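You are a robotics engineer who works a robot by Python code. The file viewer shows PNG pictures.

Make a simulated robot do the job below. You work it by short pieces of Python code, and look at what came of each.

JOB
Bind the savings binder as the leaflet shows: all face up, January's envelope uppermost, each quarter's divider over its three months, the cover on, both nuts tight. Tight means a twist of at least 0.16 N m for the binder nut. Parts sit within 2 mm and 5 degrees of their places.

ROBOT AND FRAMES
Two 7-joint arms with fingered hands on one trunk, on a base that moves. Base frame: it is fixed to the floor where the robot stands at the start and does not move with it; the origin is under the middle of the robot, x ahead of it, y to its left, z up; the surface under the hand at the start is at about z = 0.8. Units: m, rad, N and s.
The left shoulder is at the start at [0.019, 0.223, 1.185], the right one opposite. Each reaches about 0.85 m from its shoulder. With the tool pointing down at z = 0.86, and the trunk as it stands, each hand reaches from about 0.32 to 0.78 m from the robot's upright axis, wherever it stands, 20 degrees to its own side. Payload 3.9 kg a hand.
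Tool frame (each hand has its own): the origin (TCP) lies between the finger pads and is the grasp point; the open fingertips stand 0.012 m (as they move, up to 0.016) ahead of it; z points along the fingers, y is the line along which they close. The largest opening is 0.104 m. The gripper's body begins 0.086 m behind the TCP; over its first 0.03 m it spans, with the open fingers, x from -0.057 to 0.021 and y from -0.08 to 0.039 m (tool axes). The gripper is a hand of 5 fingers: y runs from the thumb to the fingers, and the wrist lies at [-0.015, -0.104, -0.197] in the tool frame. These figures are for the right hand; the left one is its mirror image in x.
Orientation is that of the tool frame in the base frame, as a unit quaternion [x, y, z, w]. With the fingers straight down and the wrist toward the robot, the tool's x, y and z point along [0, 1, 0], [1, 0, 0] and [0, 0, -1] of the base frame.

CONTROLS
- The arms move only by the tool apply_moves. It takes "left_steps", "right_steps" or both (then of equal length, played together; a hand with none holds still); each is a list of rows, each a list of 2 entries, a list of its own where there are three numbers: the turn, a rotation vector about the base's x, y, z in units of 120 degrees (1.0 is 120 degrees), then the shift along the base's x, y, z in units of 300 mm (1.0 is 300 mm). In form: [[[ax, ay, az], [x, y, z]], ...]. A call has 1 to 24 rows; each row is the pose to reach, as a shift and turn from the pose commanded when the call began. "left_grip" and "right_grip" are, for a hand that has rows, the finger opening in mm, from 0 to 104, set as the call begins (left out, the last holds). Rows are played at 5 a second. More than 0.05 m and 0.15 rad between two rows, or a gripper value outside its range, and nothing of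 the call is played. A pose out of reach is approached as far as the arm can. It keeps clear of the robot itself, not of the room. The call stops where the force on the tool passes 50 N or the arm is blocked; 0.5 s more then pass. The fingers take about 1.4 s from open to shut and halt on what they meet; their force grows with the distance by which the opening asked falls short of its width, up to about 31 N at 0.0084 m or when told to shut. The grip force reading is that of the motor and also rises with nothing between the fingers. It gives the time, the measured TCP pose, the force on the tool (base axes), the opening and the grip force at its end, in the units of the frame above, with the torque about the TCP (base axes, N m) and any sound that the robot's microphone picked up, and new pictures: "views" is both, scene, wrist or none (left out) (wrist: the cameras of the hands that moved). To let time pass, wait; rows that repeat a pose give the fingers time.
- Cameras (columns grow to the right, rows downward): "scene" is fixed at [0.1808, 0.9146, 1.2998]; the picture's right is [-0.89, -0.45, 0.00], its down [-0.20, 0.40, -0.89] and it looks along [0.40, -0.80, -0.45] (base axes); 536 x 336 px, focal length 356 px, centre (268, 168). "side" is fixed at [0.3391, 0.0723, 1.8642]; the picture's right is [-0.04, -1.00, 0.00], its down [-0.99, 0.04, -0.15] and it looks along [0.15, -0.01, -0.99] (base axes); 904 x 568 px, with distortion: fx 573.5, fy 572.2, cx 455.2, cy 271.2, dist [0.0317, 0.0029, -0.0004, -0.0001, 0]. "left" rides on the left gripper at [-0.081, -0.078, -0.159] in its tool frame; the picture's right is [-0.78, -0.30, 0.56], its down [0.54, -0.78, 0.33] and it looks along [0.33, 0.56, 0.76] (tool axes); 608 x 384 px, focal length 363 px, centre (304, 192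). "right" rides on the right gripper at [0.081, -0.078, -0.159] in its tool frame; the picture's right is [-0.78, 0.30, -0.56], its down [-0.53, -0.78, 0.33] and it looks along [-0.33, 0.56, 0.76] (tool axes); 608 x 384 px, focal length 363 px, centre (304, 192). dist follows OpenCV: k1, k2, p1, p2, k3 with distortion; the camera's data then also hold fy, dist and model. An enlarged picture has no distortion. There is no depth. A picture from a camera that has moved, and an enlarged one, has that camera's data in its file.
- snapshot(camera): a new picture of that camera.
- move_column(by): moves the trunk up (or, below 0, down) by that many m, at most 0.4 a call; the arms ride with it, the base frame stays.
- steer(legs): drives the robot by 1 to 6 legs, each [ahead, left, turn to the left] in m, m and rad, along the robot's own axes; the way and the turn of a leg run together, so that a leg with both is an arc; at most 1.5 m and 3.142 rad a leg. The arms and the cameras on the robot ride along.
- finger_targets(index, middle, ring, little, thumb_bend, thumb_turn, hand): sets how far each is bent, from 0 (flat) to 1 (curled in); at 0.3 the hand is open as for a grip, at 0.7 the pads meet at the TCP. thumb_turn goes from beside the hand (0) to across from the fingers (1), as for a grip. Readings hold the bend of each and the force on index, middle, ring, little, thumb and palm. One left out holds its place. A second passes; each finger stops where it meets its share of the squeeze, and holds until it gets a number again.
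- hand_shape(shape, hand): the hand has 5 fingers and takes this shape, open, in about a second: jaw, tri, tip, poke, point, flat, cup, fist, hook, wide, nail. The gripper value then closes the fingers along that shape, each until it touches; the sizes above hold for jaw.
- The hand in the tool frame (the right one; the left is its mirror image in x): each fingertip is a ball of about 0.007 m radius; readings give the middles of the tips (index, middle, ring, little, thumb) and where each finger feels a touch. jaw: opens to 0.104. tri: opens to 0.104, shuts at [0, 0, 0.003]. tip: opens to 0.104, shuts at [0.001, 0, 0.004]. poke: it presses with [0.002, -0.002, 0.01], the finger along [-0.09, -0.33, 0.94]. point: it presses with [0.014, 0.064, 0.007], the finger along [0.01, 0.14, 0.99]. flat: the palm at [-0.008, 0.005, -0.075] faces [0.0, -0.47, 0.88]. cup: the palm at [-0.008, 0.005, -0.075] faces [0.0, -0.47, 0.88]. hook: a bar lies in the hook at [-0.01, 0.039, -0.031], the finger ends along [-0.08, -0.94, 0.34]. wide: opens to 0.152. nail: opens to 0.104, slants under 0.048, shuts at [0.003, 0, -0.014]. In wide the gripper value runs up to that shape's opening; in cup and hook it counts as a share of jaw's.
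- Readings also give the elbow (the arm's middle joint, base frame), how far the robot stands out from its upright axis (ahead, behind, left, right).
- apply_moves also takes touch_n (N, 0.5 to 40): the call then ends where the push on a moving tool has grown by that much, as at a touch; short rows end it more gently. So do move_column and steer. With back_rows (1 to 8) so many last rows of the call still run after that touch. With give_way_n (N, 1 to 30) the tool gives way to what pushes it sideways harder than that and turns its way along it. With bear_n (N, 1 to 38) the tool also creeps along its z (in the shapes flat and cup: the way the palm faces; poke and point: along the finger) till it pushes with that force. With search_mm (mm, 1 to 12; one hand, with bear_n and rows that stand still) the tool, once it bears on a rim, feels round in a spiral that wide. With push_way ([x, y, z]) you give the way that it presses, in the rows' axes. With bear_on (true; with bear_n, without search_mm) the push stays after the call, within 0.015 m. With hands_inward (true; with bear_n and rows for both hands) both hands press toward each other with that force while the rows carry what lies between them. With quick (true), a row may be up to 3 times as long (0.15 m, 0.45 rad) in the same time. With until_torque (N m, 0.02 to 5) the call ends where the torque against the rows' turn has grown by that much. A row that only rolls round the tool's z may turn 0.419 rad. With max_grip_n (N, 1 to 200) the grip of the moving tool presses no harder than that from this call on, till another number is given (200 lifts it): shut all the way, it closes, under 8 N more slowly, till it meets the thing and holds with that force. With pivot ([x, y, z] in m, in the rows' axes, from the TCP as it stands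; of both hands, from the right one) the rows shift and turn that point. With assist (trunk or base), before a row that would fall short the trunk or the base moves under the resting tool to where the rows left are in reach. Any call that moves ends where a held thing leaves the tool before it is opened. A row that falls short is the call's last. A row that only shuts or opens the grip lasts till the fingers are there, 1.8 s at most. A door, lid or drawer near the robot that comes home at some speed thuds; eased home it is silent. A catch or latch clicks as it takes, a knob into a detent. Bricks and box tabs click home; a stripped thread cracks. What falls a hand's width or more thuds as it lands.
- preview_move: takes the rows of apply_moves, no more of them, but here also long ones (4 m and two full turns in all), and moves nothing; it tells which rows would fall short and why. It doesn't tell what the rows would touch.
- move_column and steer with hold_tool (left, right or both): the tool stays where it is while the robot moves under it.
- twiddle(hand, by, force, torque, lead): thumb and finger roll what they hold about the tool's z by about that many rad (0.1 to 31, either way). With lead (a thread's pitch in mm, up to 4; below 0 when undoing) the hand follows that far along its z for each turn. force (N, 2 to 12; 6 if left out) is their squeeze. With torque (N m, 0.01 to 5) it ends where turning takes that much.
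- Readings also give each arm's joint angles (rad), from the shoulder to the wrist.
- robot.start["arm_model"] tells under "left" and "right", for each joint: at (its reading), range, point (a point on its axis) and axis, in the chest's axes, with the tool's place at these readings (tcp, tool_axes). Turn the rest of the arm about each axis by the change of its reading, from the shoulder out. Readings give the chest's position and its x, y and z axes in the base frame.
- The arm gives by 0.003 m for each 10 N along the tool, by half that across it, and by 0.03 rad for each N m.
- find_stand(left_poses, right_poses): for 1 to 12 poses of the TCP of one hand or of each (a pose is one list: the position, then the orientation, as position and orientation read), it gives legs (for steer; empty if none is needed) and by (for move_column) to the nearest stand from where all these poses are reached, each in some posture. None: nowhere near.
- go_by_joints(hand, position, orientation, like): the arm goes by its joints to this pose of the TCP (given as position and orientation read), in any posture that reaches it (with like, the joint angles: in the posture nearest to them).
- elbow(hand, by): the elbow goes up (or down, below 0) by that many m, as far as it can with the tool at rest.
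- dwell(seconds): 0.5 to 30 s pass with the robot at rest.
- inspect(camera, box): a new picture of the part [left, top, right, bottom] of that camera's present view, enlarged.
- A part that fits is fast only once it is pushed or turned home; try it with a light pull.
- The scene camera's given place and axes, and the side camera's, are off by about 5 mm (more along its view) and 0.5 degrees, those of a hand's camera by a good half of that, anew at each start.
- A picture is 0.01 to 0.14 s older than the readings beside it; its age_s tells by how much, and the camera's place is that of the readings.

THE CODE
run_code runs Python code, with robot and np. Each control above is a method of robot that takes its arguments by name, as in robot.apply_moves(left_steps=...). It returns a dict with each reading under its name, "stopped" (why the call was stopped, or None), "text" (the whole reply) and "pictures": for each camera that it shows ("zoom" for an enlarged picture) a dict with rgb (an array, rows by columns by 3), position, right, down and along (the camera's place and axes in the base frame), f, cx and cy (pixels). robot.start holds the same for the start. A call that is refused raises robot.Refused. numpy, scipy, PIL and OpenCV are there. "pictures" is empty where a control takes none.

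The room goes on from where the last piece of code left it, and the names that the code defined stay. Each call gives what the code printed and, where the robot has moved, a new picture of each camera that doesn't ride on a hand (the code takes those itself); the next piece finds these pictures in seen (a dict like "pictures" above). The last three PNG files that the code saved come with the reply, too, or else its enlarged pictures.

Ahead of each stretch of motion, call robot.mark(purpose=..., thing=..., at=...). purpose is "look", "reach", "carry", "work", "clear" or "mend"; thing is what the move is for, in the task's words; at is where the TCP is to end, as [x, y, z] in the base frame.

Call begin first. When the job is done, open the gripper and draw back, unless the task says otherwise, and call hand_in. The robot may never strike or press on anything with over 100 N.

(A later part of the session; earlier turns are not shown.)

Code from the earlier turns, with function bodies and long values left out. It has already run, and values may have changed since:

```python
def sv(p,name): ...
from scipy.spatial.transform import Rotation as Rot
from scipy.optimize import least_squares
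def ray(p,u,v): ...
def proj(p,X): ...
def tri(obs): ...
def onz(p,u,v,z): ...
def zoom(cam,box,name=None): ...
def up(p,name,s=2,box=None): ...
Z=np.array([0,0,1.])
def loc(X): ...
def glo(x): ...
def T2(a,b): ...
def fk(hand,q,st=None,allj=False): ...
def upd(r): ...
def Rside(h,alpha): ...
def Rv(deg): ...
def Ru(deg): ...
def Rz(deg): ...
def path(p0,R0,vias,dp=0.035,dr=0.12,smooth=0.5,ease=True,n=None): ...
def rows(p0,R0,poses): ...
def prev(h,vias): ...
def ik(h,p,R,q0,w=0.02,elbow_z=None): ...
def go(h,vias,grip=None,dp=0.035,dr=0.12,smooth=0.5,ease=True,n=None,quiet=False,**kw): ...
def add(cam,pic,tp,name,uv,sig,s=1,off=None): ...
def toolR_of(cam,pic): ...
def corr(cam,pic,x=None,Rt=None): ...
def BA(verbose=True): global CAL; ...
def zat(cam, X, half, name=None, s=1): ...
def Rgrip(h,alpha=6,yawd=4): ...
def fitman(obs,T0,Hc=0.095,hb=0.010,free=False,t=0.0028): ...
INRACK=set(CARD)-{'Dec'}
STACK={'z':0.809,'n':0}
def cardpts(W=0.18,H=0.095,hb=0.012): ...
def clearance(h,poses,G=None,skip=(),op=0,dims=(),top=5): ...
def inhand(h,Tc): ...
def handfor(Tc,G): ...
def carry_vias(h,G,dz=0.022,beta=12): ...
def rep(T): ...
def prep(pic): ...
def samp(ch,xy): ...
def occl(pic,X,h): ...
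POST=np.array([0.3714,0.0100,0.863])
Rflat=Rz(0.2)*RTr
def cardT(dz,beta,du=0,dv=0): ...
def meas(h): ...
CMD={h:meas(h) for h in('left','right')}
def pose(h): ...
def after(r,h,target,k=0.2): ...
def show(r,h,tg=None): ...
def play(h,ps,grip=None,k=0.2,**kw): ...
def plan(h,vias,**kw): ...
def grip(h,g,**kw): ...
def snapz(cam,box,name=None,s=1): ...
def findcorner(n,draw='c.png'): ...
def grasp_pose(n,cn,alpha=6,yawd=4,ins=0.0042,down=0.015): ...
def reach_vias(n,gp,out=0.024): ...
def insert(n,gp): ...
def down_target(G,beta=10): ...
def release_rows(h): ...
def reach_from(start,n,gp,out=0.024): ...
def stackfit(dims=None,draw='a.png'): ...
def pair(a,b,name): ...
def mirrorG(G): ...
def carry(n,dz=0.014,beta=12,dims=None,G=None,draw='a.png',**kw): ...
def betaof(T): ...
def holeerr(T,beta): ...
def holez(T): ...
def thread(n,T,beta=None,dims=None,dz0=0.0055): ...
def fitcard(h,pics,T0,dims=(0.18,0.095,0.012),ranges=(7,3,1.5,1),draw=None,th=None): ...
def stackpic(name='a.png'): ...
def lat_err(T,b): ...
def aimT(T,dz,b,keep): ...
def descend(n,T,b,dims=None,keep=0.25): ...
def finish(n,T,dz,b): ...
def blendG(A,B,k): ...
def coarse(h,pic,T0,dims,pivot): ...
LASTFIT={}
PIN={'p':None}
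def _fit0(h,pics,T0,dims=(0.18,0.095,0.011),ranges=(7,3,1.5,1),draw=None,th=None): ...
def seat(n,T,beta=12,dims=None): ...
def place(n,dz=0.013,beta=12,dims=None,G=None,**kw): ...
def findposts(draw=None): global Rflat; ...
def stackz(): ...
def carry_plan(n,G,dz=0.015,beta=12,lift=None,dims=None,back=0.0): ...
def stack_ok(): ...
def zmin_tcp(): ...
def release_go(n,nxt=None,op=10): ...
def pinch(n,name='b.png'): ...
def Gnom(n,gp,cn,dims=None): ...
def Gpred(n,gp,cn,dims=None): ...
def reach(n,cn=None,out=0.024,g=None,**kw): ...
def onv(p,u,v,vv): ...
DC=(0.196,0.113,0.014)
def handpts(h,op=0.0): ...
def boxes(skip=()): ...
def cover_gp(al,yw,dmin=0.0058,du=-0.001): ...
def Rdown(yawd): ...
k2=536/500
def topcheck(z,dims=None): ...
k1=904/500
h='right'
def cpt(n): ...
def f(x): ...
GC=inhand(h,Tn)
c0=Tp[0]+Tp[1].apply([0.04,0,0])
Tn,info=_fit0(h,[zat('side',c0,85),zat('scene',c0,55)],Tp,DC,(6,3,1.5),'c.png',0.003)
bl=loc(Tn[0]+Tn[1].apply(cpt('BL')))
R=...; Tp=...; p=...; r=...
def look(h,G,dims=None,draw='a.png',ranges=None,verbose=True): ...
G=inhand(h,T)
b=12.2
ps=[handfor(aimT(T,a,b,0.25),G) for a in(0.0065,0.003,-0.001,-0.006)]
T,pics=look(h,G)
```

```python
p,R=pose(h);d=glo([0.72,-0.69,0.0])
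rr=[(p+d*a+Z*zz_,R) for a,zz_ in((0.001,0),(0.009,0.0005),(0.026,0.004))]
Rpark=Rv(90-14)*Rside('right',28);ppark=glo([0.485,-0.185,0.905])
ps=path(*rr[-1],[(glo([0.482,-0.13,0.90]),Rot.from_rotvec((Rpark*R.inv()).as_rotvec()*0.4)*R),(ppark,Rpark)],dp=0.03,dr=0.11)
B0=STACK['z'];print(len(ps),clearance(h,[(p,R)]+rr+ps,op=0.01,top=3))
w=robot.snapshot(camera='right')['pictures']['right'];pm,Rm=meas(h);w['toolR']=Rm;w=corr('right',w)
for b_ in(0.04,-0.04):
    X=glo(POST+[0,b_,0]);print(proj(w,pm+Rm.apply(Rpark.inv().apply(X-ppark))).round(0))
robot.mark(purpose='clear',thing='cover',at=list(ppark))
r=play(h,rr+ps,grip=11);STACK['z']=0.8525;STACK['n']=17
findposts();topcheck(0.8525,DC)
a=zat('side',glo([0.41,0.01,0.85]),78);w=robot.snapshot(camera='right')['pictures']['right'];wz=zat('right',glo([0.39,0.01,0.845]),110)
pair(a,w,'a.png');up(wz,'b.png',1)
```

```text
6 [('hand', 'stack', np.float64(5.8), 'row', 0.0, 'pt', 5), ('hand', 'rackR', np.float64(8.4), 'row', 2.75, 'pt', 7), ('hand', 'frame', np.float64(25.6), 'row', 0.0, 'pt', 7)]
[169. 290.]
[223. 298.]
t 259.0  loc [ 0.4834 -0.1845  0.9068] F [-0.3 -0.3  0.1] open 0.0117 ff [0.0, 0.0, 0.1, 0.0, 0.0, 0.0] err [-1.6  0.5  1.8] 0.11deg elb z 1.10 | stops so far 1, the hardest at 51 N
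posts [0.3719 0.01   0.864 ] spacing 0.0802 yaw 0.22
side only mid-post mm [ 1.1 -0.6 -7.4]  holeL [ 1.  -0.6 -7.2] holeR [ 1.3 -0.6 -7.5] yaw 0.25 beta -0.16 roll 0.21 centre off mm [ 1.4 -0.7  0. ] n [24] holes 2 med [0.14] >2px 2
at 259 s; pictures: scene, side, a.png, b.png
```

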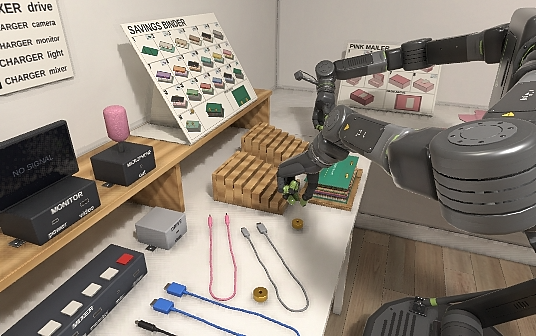

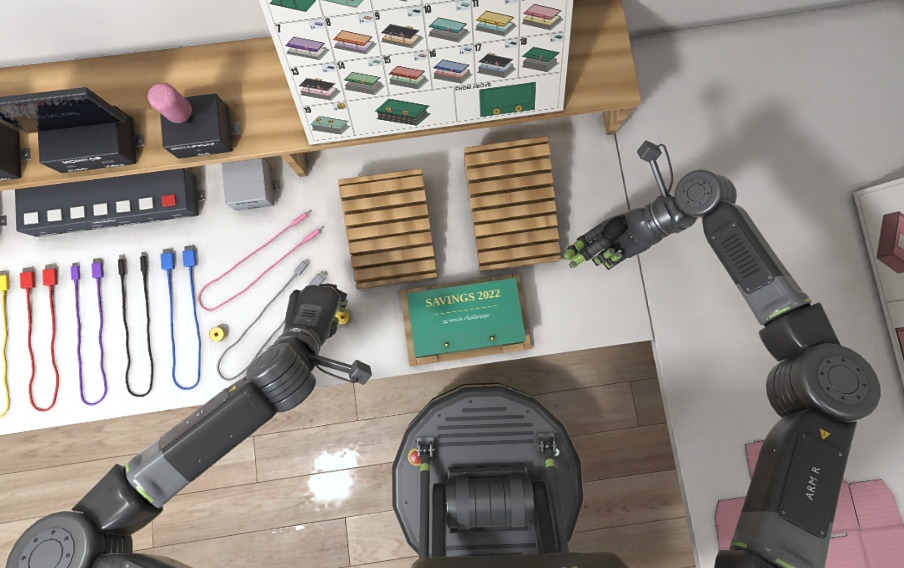

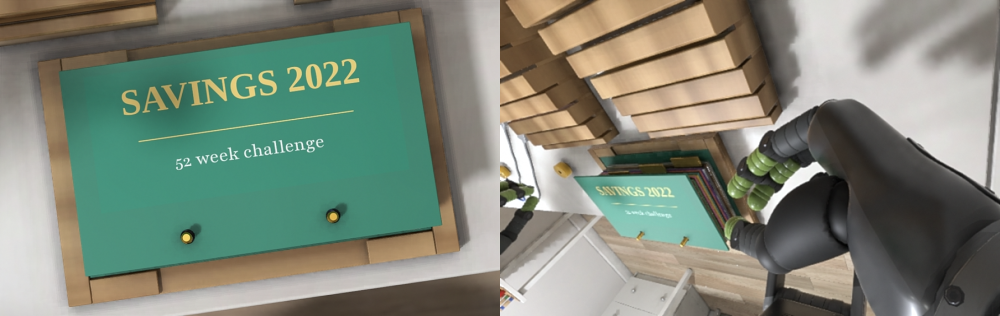

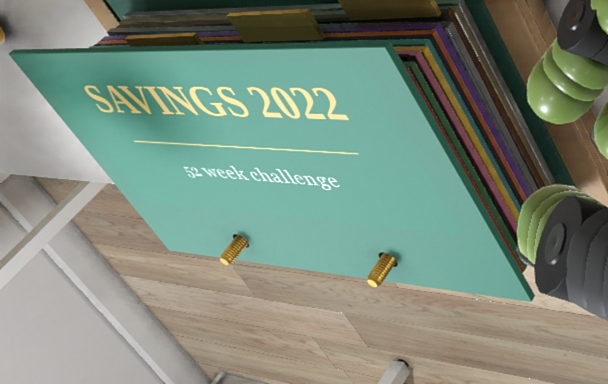

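```python
h='left'
robot.mark(purpose='reach',thing='first binder nut',at=list(glo([0.4492,0.232,0.8125])))
r=upd(robot.hand_shape(shape='tip',hand='left'));print(r['left_fingertips'])
n1=np.array([0.4492,0.2321,0.8121])
r=play(h,[(glo([n1[0],n1[1]+0.0005,z_]),Rdown(y_)) for z_,y_ in((0.868,-16),(0.856,-18),(0.845,-19.5),(0.838,-20))],grip=40)
print(r['left_fingertips'])
wl=zat('left',glo(n1+[0,0,0.008]),70,'a.png',2);sc=zat('scene',glo(n1+[0,0,0.01]),26,'b.png',2)
p,R=pose(h)
for pic in(wl,sc): print((2*proj(pic,glo(n1))).round(0),[(2*proj(pic,p+R.apply(r['left_fingertips'][i]))).round(0) for i in(0,4)])
```

```text
[[-0.0002, 0.0544, 0.0038], [0.0091, -0.0045, -0.0443], [0.0249, -0.007, -0.0563], [0.0374, -0.0088, -0.0622], [0.0, -0.0593, 0.0022]]
t 261.3  loc [0.449  0.2331 0.8401] F [0.6 0.5 0. ] open 0.0435 ff [0.1, 0.0, 0.0, 0.0, 0.0, 0.1] err [-0.2  0.5  2.1] 0.23deg elb z 1.12 | stops so far 1, the hardest at 51 N
[[-0.0002, 0.0269, 0.0036], [0.0088, -0.0024, -0.047], [0.0251, -0.0078, -0.0553], [0.036, -0.0078, -0.0627], [-0.0003, -0.03, 0.0028]]
[653. 405.] [array([339., -13.]), array([638., 826.])]
[529. 402.] [array([348., 152.]), array([756., 333.])]
at 261 s; pictures: scene, side, a.png, b.png
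```

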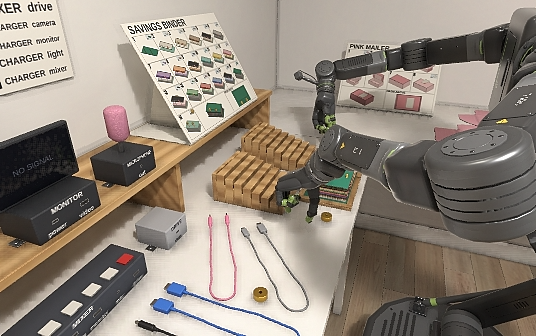

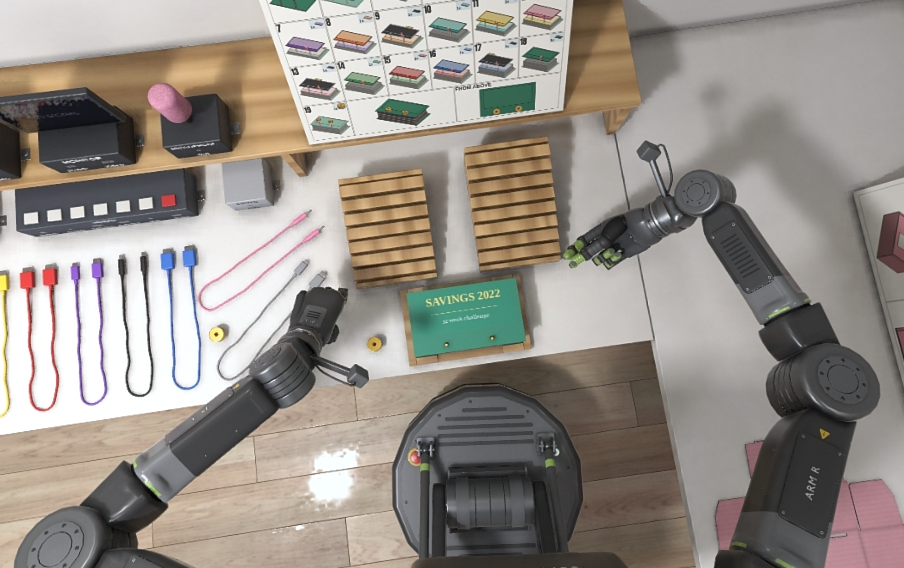

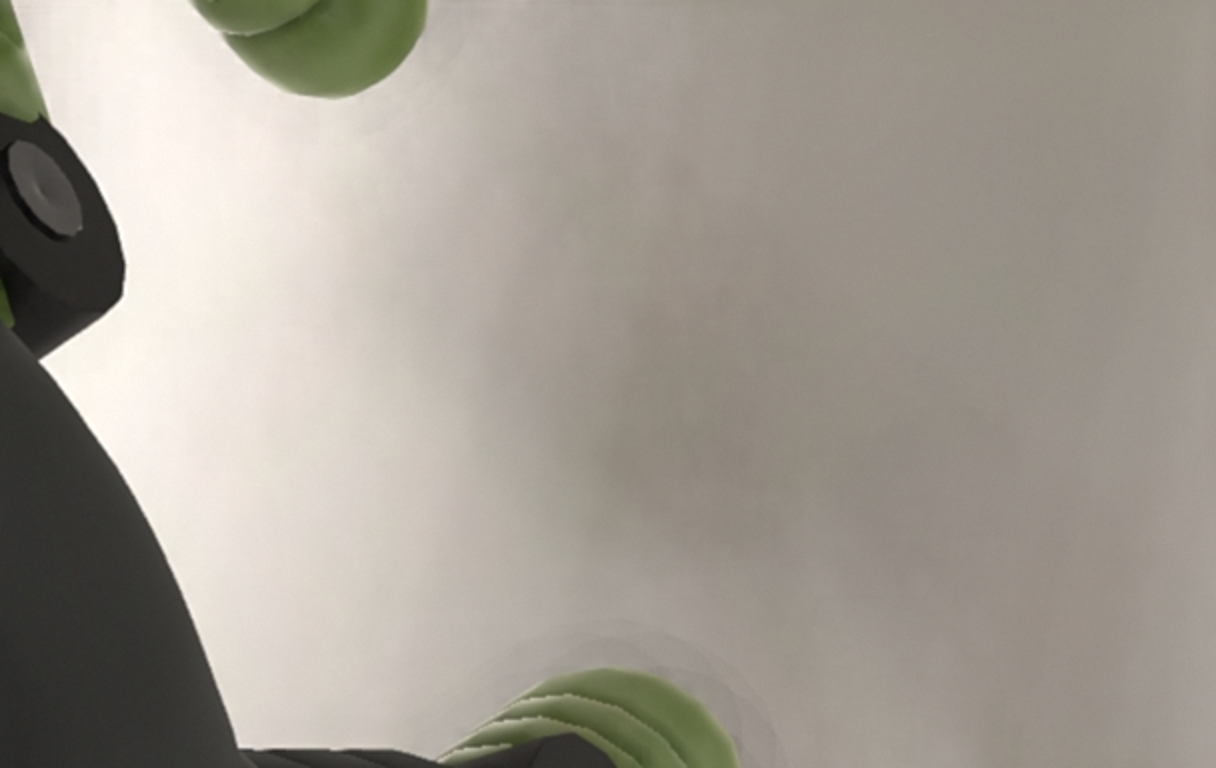

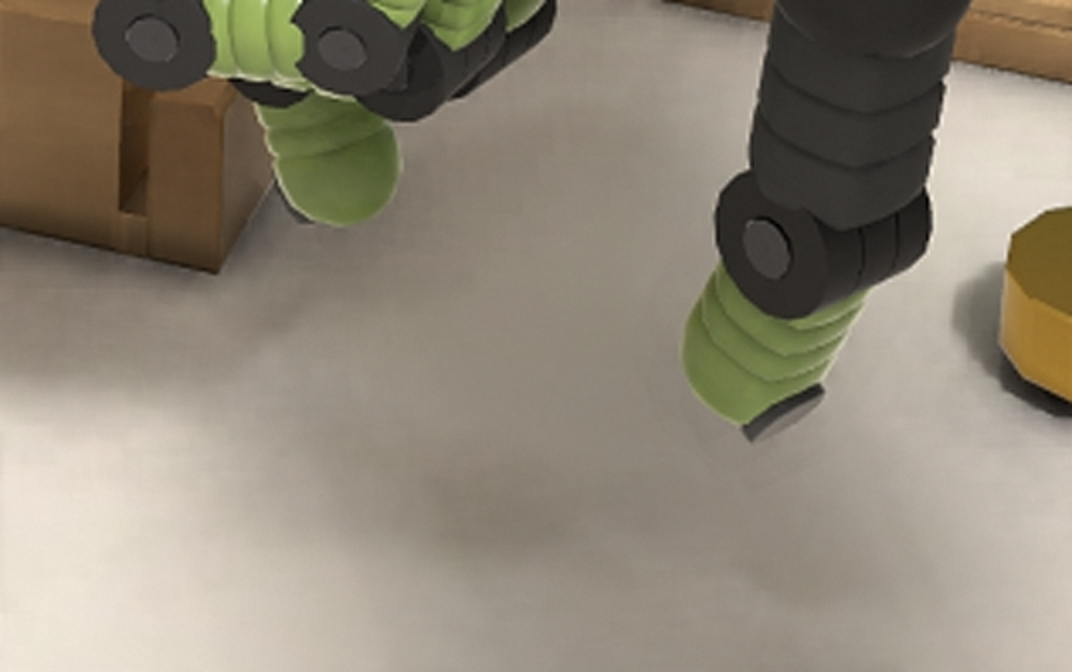

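```python
print([l for l in r['text'].split('\n') if not l.startswith(('left','right','chest','robot','trunk','stands','time'))])
X=onz(corr('side',robot.start['pictures']['side']),375,343,0.812);print(loc(X))
n1s=zat('side',X,24);n1c=zat('scene',X,18);pair(n1s,n1c,'a.png')
w=robot.snapshot(camera='left')['pictures']['left'];sv(w,'b.png')
```

```text
['stops so far: 1, the hardest at 51 N']
[0.3938 0.1788 0.812 ]
at 261 s; pictures: a.png, b.png
```

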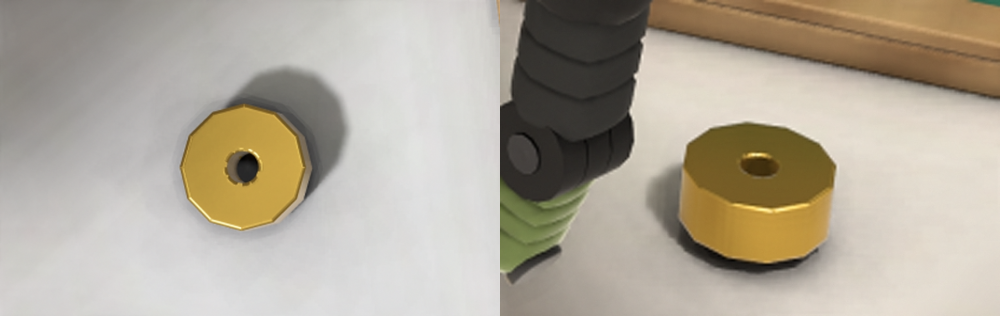

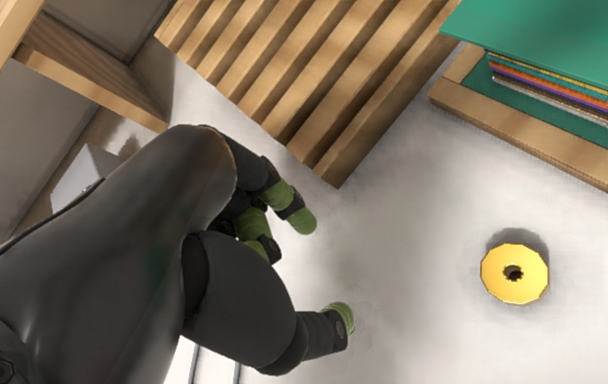

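```python
N1,e=tri([(n1s,243*k1,167*k1),(n1c,259*k2,165*k2)]);print(loc(N1),e)
vs=[onz(n1s,x*k1,y*k1,0.8121) for x,y in((244,104),(275,113),(298,136),(306,168),(297,199),(274,221),(242,230),(211,221),(188,198),(180,166),(189,135),(212,112))]
c=np.mean(vs,0);an=np.array([np.degrees(np.arctan2(*loc(v-c)[[1,0]])) for v in vs]);va=np.degrees(np.angle(np.mean(np.exp(1j*np.radians(an*12)))))/12
print(loc(c),'vertex',va);n1=loc(c);yw=(va+15+30)%30-30;print('yaw',yw)
robot.mark(purpose='reach',thing='first binder nut',at=list(glo([n1[0],n1[1],0.8125])))
p,R=pose(h);l=loc(p)
ps=plan(h,[(glo([l[0]*.3+n1[0]*.7,l[1]*.3+n1[1]*.7,0.843]),Rdown(yw),0.025),(glo([n1[0],n1[1],0.832]),Rdown(yw),0.015)])
r=play(h,ps)
wl=zat('left',glo(n1+[0,0,0.008]),85);sc=zat('scene',glo(n1+[0,0,0.01]),26);pair(wl,sc,'a.png')
p,R=pose(h)
for pic in(wl,sc): k=500/pic['rgb'].shape[1];print((k*proj(pic,glo(n1))).round(0),[(k*proj(pic,p+R.apply(r['left_fingertips'][i]))).round(0) for i in(0,4)],k*pic['f']/np.linalg.norm(pic['position']-p)/1000)
```

```text
[0.3923 0.1804 0.8115] [0.0002 0.0002]
[0.3921 0.1803 0.8121] vertex -7.921313348619427
yaw -22.921313348619428
t 262.9  loc [0.3919 0.1808 0.8333] F [-0.2  0.4  0.8] open 0.0404 ff [0.0, 0.0, 0.1, 0.1, 0.0, 0.0] err [-0.2  0.5  1.3] 0.33deg elb z 1.10 | stops so far 1, the hardest at 51 N
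[268. 166.] [array([179.,  27.]), array([273., 303.])] 5.550208684155279
[249. 189.] [array([167.,  93.]), array([349., 175.])] 3.934342657831106
at 263 s; pictures: scene, side, a.png
```

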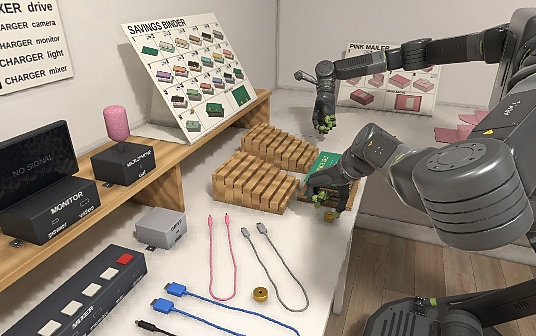

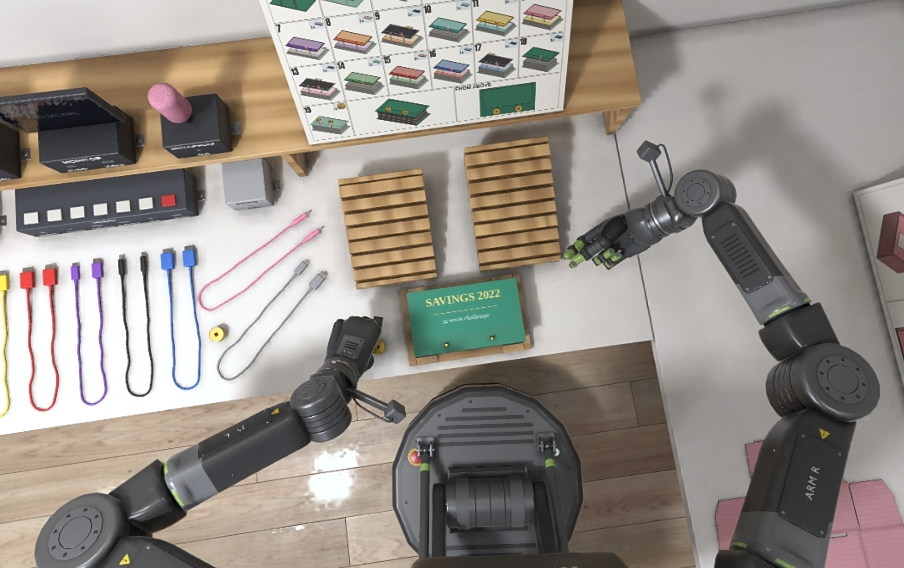

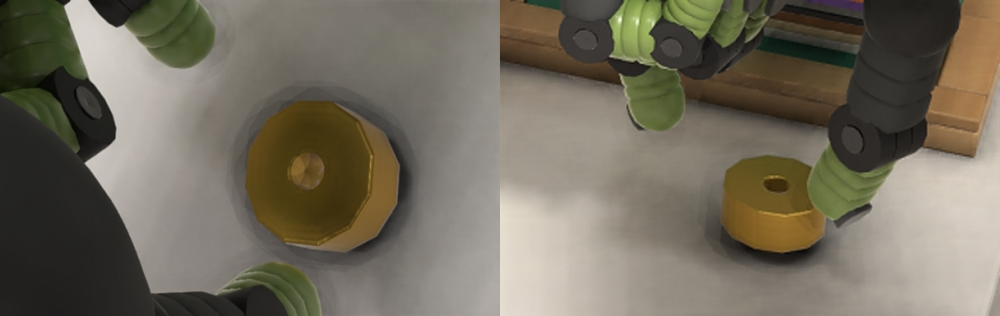

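```python
print(loc(onz(wl,306*608/500,171*608/500,0.8121)),loc(onz(sc,275*k2,184*k2,0.8121)),[(loc(x),e) for x,e in [tri([(wl,306*608/500,171*608/500),(sc,275*k2,184*k2)])]])
wl2=zat('left',glo(n1+[0,0,0.008]),85);sc2=zat('scene',glo(n1+[0,0,0.01]),26);pair(wl2,sc2,'a.png')
```

```text
[0.3852 0.1758 0.8121] [0.3864 0.1757 0.8121] [(array([0.3859, 0.1758, 0.8119]), array([0.0005, 0.0005]))]
at 263 s; pictures: a.png
```

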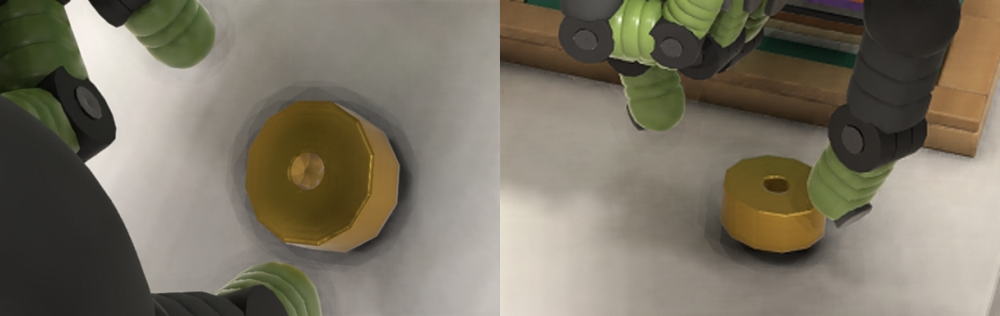

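```python
k3=608/500
vs=[onz(wl,x*k3,y*k3,0.8121) for x,y in((289,101),(325,101),(353,118),(372,150),(371,188),(352,223),(322,243),(286,241),(259,222),(245,191),(246,155),(262,123))]
c=np.mean(vs,0);an=np.array([np.degrees(np.arctan2(*loc(v-c)[[1,0]])) for v in vs]);va=np.degrees(np.angle(np.mean(np.exp(1j*np.radians(an*12)))))/12
yw=(va+15+35)%30-35;print(loc(c),va,yw)
n1=np.array([0.3854,0.1756,0.8121])
robot.mark(purpose='reach',thing='first binder nut',at=list(glo([n1[0],n1[1],0.8135])))
r=play(h,[(glo([n1[0]+a*0.0067,n1[1]+a*0.0047,z_]),Rdown(yw)) for a,z_ in((0.3,0.829),(0,0.823),(0,0.817),(0,0.8138))],touch_n=4)
wl=zat('left',glo(n1+[0,0,-0.002]),95);sc=zat('scene',glo(n1+[0,0,0.003]),26);pair(wl,sc,'a.png')
p,R=pose(h)
for pic in(wl,sc): k=500/pic['rgb'].shape[1];print((k*proj(pic,glo(n1))).round(0),[(k*proj(pic,p+R.apply(r['left_fingertips'][i]))).round(0) for i in(0,4)])
```

```text
[0.3853 0.1758 0.8121] -3.6302862786737813 -18.63028627867378
t 264.4  loc [0.3849 0.176  0.8146] F [-0.2  0.4  0. ] open 0.0404 ff [0.0, 0.0, 0.0, 0.1, 0.0, 0.0] err [-0.5  0.4  0.8] 0.41deg elb z 1.09 | stops so far 1, the hardest at 51 N
[245. 156.] [array([210.,  48.]), array([296., 295.])]
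[250. 165.] [array([160., 133.]), array([350., 210.])]
at 264 s; pictures: scene, side, a.png
```

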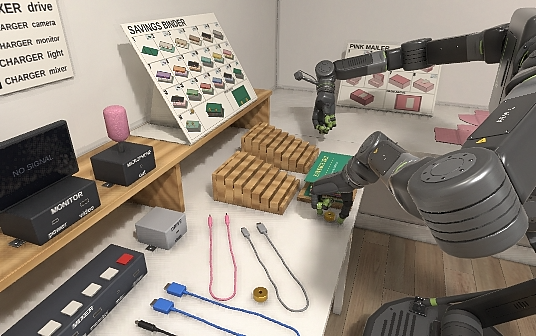

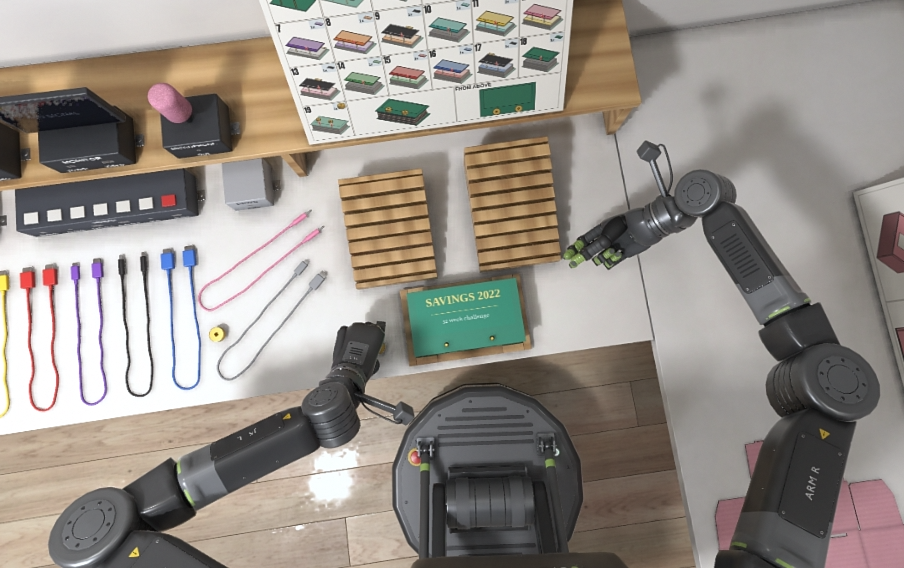

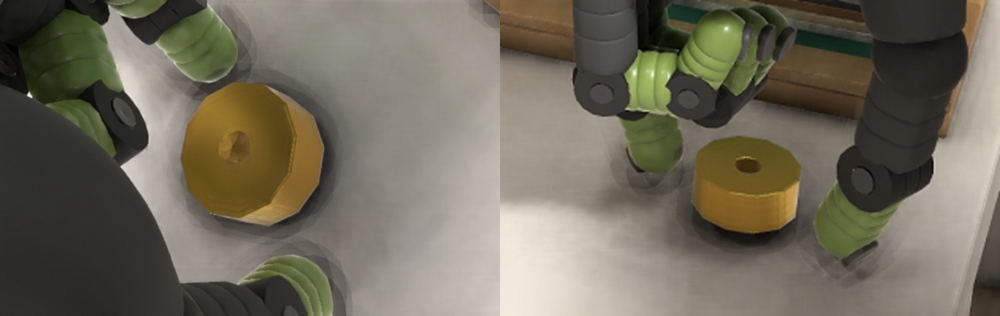

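```python
nT=glo([0.3860,0.1757,0.8121]);p,R=pose(h);ft=[p+R.apply(r['left_fingertips'][i]) for i in(0,4)]
def f(d):
    w=dict(wl);w['position']=wl['position']+d
    return np.concatenate([(proj(w,nT)/k3-[234,147])/2,(proj(sc,ft[0]+d)/k2-[153,146])/3,(proj(sc,ft[1]+d)/k2-[347,226])/3,d/0.005])
s=least_squares(f,np.zeros(3),x_scale=1e-3);print(loc(s.x)*1e3,s.fun.round(1))
print('nut in tool',R.inv().apply(nT-p-s.x)*1e3)
```

```text
[ 0.2405  0.9048 -4.1898] [ 0.5  0.5  1.3  0.8 -0.2 -0.1  0.   0.2 -0.8]
nut in tool [-0.6899  0.7269 -2.3294]
at 264 s; pictures: none, as the robot has not moved
```

```python
CMD[h]=(CMD[h][0]+s.x,CMD[h][1]);OFFL=s.x.copy()
def after(r,h,target,k=0.2):
    pm,Rm=meas(h);pm=pm+(OFFL if h=='left' else 0)
    if r['stopped'] or np.linalg.norm(pm-target[0])>0.006:
        CMD[h]=(pm,Rm);print('   !! pose reset',r['stopped'],(loc(pm-target[0])*1e3).round(1));return
    CMD[h]=(target[0]+k*(pm-target[0]),Rot.from_rotvec((Rm*target[1].inv()).as_rotvec()*k)*target[1])
p,R=pose(h);pg=np.array([nT[0],nT[1],0.8122])
r=play(h,[(pg,R)],grip=32,k=0)
r=grip(h,0,max_grip_n=16);print(r['left_fingertips'],r.get('left_touch'))
wl=zat('left',nT,95);sc=zat('scene',nT,26);pair(wl,sc,'a.png')
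p,R=pose(h)
for pic in(wl,sc): k=500/pic['rgb'].shape[1];print((k*proj(pic,nT)).round(0),[(k*proj(pic,p+R.apply(r['left_fingertips'][i]))).round(0) for i in(0,4)])
```

```text
t 265.1  loc [0.3858 0.1752 0.8172] F [-0.1  0.5 -0.1] open 0.0290 ff [0.0, 0.1, 0.0, 0.0, 0.0, 0.0] err [-0.2 -0.5  5. ] 0.38deg elb z 1.09 | stops so far 1, the hardest at 51 N
t 266.5  loc [0.3858 0.1755 0.817 ] F [-0.9 -0.   0.5] open 0.0209 ff [15.5, 0.0, 0.0, 0.0, 15.4, 0.0] err [-0.2 -0.2  4.8] 0.33deg elb z 1.09 | stops so far 1, the hardest at 51 N
[[-0.0011, 0.0162, 0.0046], [0.0087, -0.0033, -0.054], [0.0244, -0.0076, -0.0606], [0.0369, -0.0071, -0.0674], [0.0003, -0.0179, 0.0037]] [[-0.0006, 0.012, 0.0028], None, None, None, [-0.0001, -0.0131, 0.0029]]
[243. 154.] [array([234.,  88.]), array([281., 240.])]
[248. 156.] [array([194., 146.]), array([308., 194.])]
at 266 s; pictures: scene, side, a.png
```

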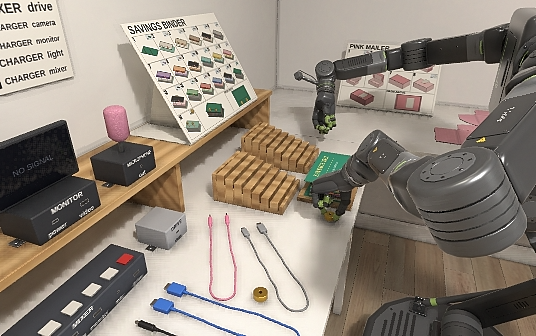

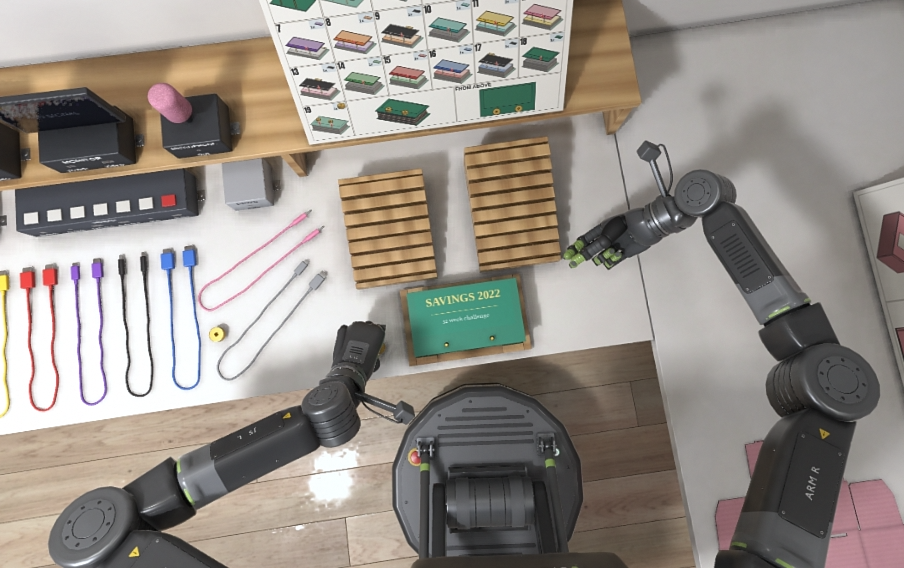

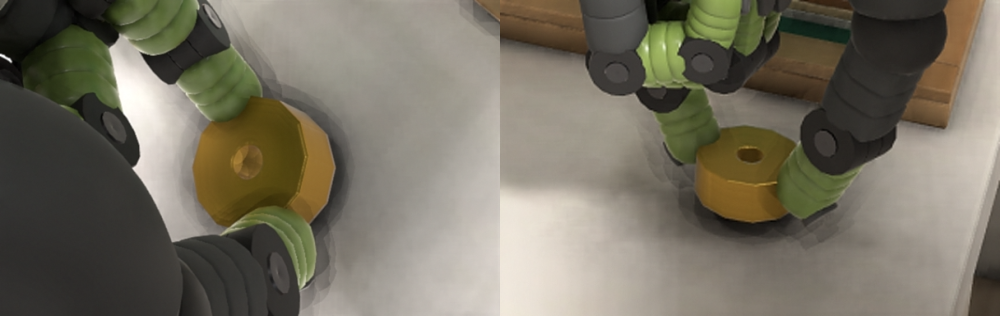

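```python
findposts()
def postpos(side): return glo(POST)+Rflat.apply([0,0.0401*side,0])
wr_=zat('right',glo(POST+[0,0,0.005]),55);sc_=zat('scene',glo(POST+[0,0,0.005]),28);pair(wr_,sc_,'c.png')
for pic in(wr_,sc_): k=500/pic['rgb'].shape[1];print([(k*proj(pic,postpos(s_))).round(1) for s_ in(1,-1)])
p,R=pose(h);PL=postpos(1);Rn=Rdown(-25)
robot.mark(purpose='carry',thing='first binder nut',at=list(PL+Z*0.009))
ps=plan(h,[(p+Z*0.025,R,0.02),(p+Z*0.075+(PL-p)*[1,1,0]*0.15,R,0.03),(PL+Z*0.03,Rn,0.03),(PL+Z*0.021,Rn,0.012)],smooth=0.6)
print(len(ps),[loc(q[0]).round(3).tolist() for q in ps])
r=play(h,ps);print(r['left_joint angles'],r.get('left_touch'))
```

```text
posts [0.3719 0.01   0.864 ] spacing 0.0802 yaw 0.25
[array([149. , 129.2]), array([390. , 164.9])]
[array([223.1, 227.7]), array([266.2, 116.5])]
9 [[0.386, 0.175, 0.822], [0.386, 0.172, 0.842], [0.385, 0.164, 0.866], [0.383, 0.148, 0.883], [0.38, 0.124, 0.889], [0.377, 0.096, 0.891], [0.374, 0.07, 0.892], [0.372, 0.054, 0.889], [0.372, 0.05, 0.885]]
t 268.9  loc [0.3715 0.0476 0.8877] F [ 1.  -0.6  0.9] open 0.0200 ff [15.5, 0.0, 0.1, 0.0, 15.5, 0.0] err [-0.2 -2.5  2.7] 0.39deg elb z 1.07 | stops so far 1, the hardest at 51 N
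[1.11, 0.766, -1.449, 2.346, 0.552, -1.422, 1.229] [[-0.0007, 0.012, 0.0042], None, None, None, [0.0003, -0.0136, 0.0028]]
at 269 s; pictures: scene, side, c.png
```

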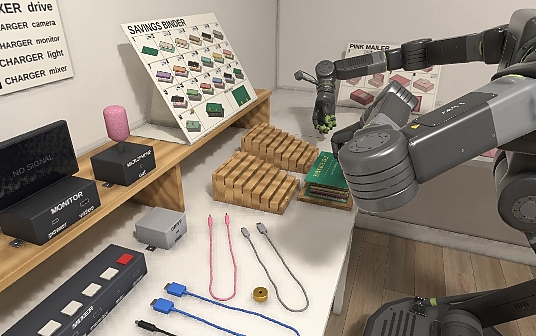

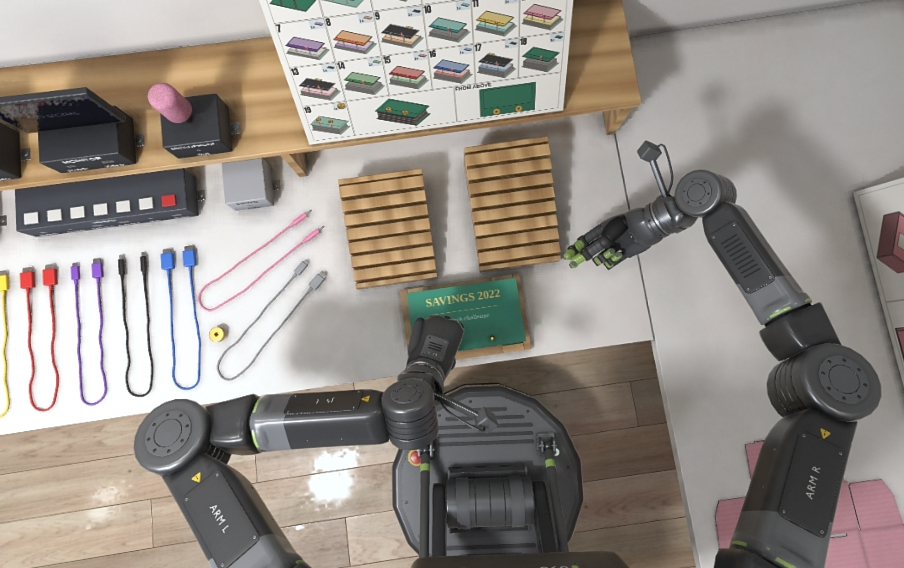

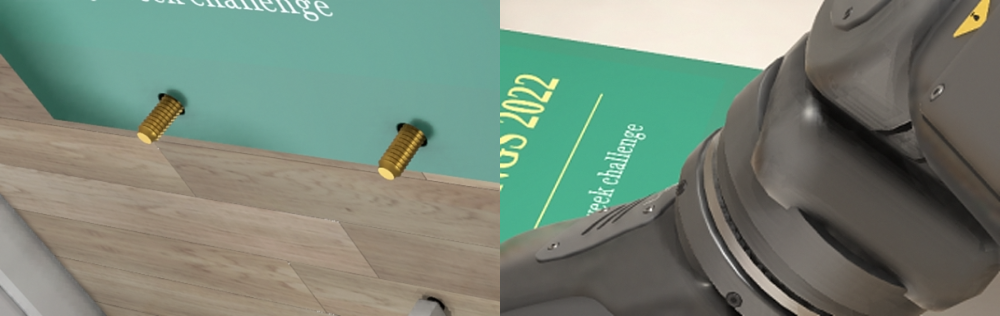

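```python
p,R=pose(h)
wl=snapz('left',[270,130,600,340],'a.png',2)
wr=zat('right',PL+Z*0.008,34,'b.png',1);sc=zat('scene',PL+Z*0.008,20,'c.png',1)
nt=p+R.apply([-0.001,-0.0008,0.0])
for pic,k in((wl,2),(wr,1),(sc,1)): print([(k*proj(pic,X)).round(1) for X in(nt,nt-Z*0.012,postpos(1),postpos(-1))])
```

```text
[array([173.1, 481.1]), array([216.6, 496.7]), array([237.5, 507.3]), array([548.8,  78.1])]
[array([234.8, 291.3]), array([302.1, 211.1]), array([339.7, 148.2]), array([817.2, 218.1])]
[array([285.2, 111.7]), array([278.9, 167. ]), array([267.9, 207.6]), array([332.6,  40.7])]
at 269 s; pictures: a.png, b.png, c.png
```

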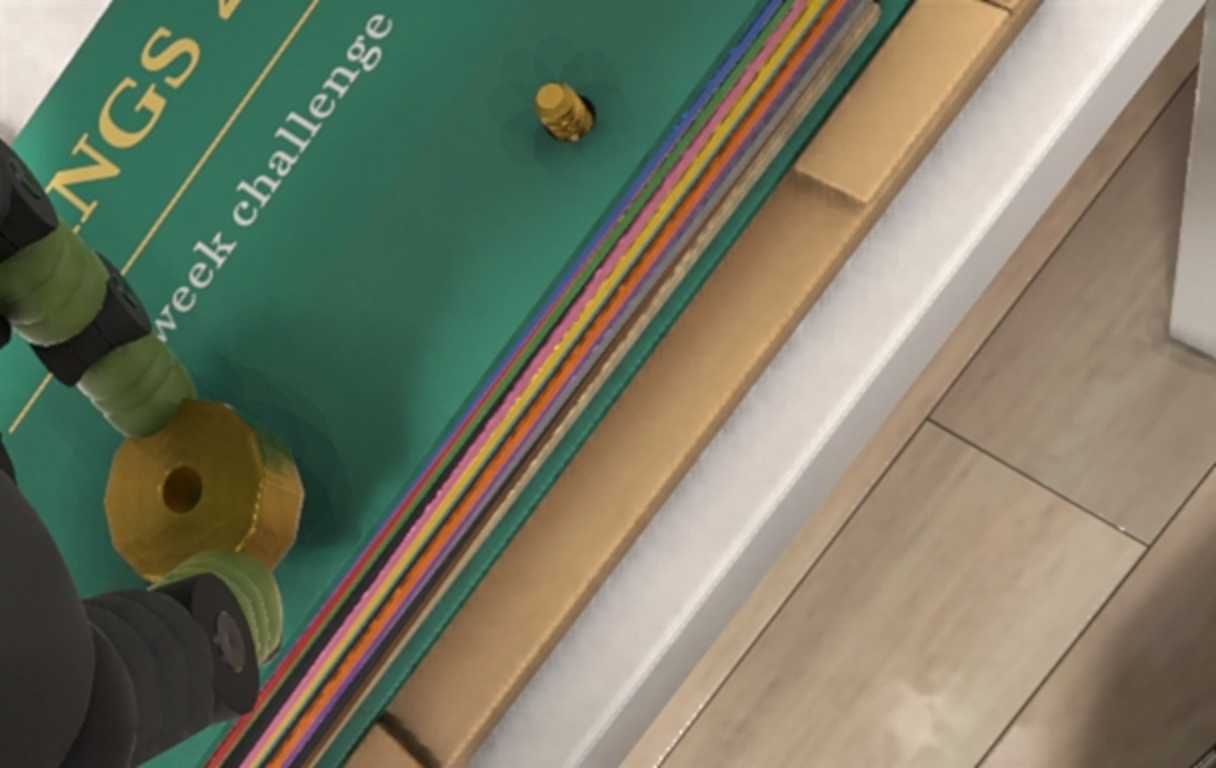

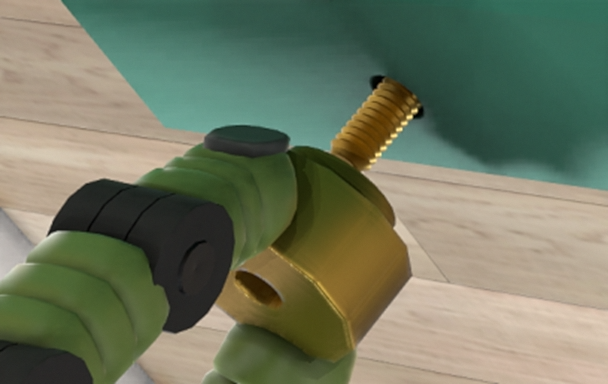

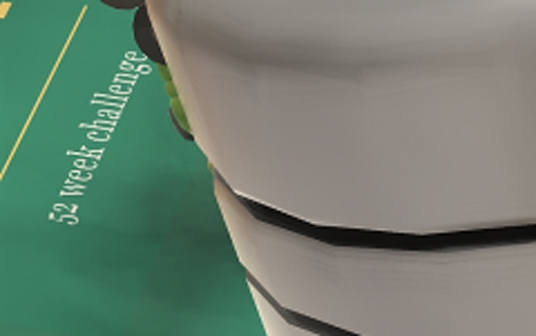

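```python
wr=zat('right',glo(POST+[0,0.003,0.008]),52,'b.png',2)
print([(2*proj(wr,X)).round(1) for X in(nt,postpos(1),postpos(1)-Z*0.0115,postpos(-1),postpos(-1)-Z*0.0115)])
```

```text
[array([250.2, 472.6]), array([386.9, 286.1]), array([465.4, 193.1]), array([1009.1,  377.2]), array([1082.9,  271.7])]
at 269 s; pictures: b.png
```

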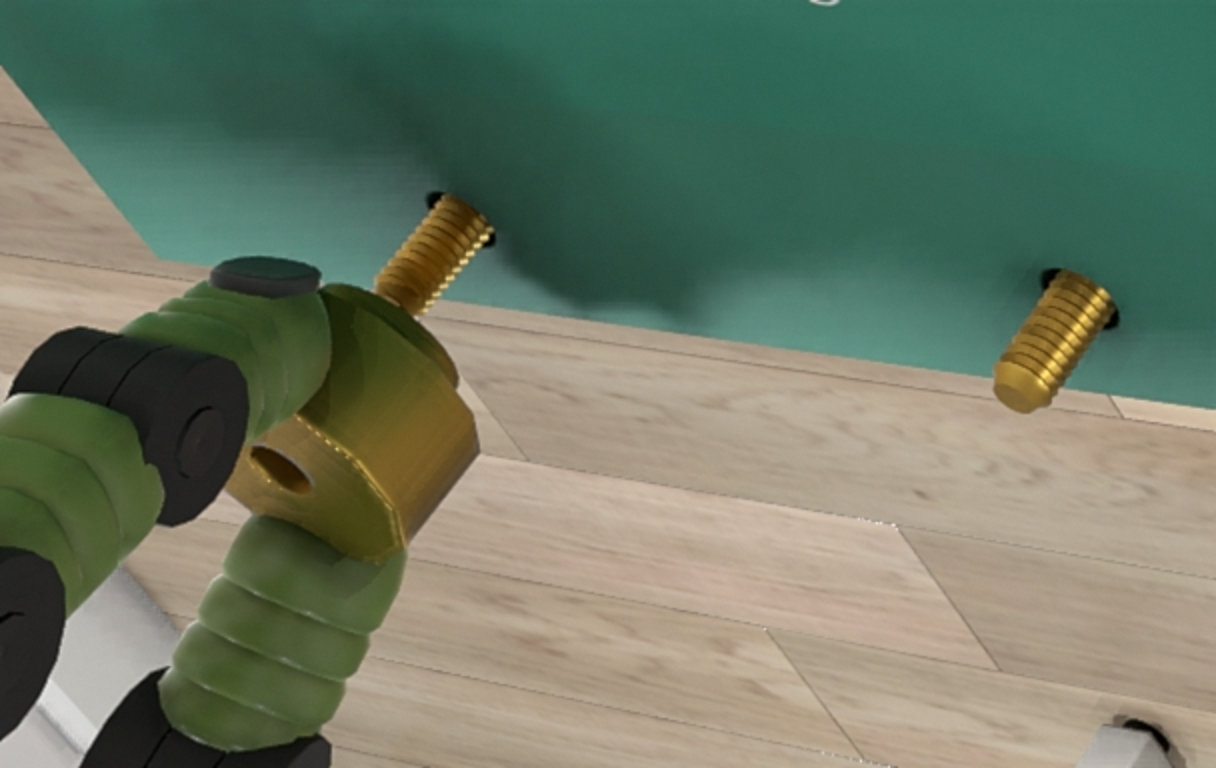

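```python
def solve_nut(wl,wr,side,uvNutL,obsL,uvNutR,obsR,zt=0.0):
    p,R=pose('left');Zt=R.apply([0,0,1])
    o,d=ray(wl,*uvNutL);nt=o+d*((p+Zt*zt-o)@Zt)/(d@Zt)
    def f(x):
        a=dict(wl);a['position']=wl['position']+x[:3];b=dict(wr);b['position']=wr['position']+x[3:6]
        n=nt+x[:3]+d*x[6]
        return np.concatenate([(proj(a,X)-uv)/1.0 for X,uv in obsL]+[(proj(b,X)-uv)/s_ for X,uv,s_ in obsR]+[(proj(b,n)-uvNutR)/1.0,x[:3]/0.004,x[3:6]/0.003,[x[6]/0.0007]])
    s=least_squares(f,np.zeros(7),x_scale=1e-3);n=nt+s.x[:3]+d*s.x[6]
    print('nut in tool',(R.inv().apply(nt-p)*1e3).round(1),'hand off',(loc(s.x[:3])*1e3).round(1),'nut top - post tip',(loc(n-postpos(side))*1e3).round(1),'res',s.fun.round(1))
    return n
A=lambda *a:np.array(a)/2-0.25
n=solve_nut(wl,wr,1,A(182,490),[(postpos(-1),A(550,97))],A(281,470),[(postpos(-1),A(1021,395),1),(postpos(1)-Z*0.0115,A(464,219),2),(postpos(-1)-Z*0.0115,A(1083,297),2)])
```

```text
nut in tool [-1.8 -2.6  0. ] hand off [ 3.  -2.7 -1.8] nut top - post tip [ 0.  -3.6 18.7] res [ 0.2 -0.1 -1.8  1.5  1.6 -2.1  2.1 -1.4  0.1  0.1  0.8 -0.6 -0.4  0.1  0.6 -0.5  0.3]
at 269 s; pictures: none, as the robot has not moved
```

```python
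p,R=pose(h)
r=play(h,[(p+glo([0.0,0.0032,-0.0005]),R)],k=0)
def nutpics(side):
    wl=snapz('left',[270,130,600,340] if side>0 else [230,170,560,384],'a.png',2);wr=zat('right',glo(POST+[0,0.003 if side>0 else -0.006,0.008]),52,'b.png',2);return wl,wr
wl,wr=nutpics(1)
```

```text
t 269.5  loc [0.372  0.0528 0.8871] F [ 0.3 -0.1 -0.1] open 0.0200 ff [15.5, 0.0, 0.1, 0.0, 15.5, 0.0] err [ 0.2 -0.2  2.9] 0.26deg elb z 1.07 | stops so far 1, the hardest at 51 N
at 269 s; pictures: scene, side, a.png, b.png
```

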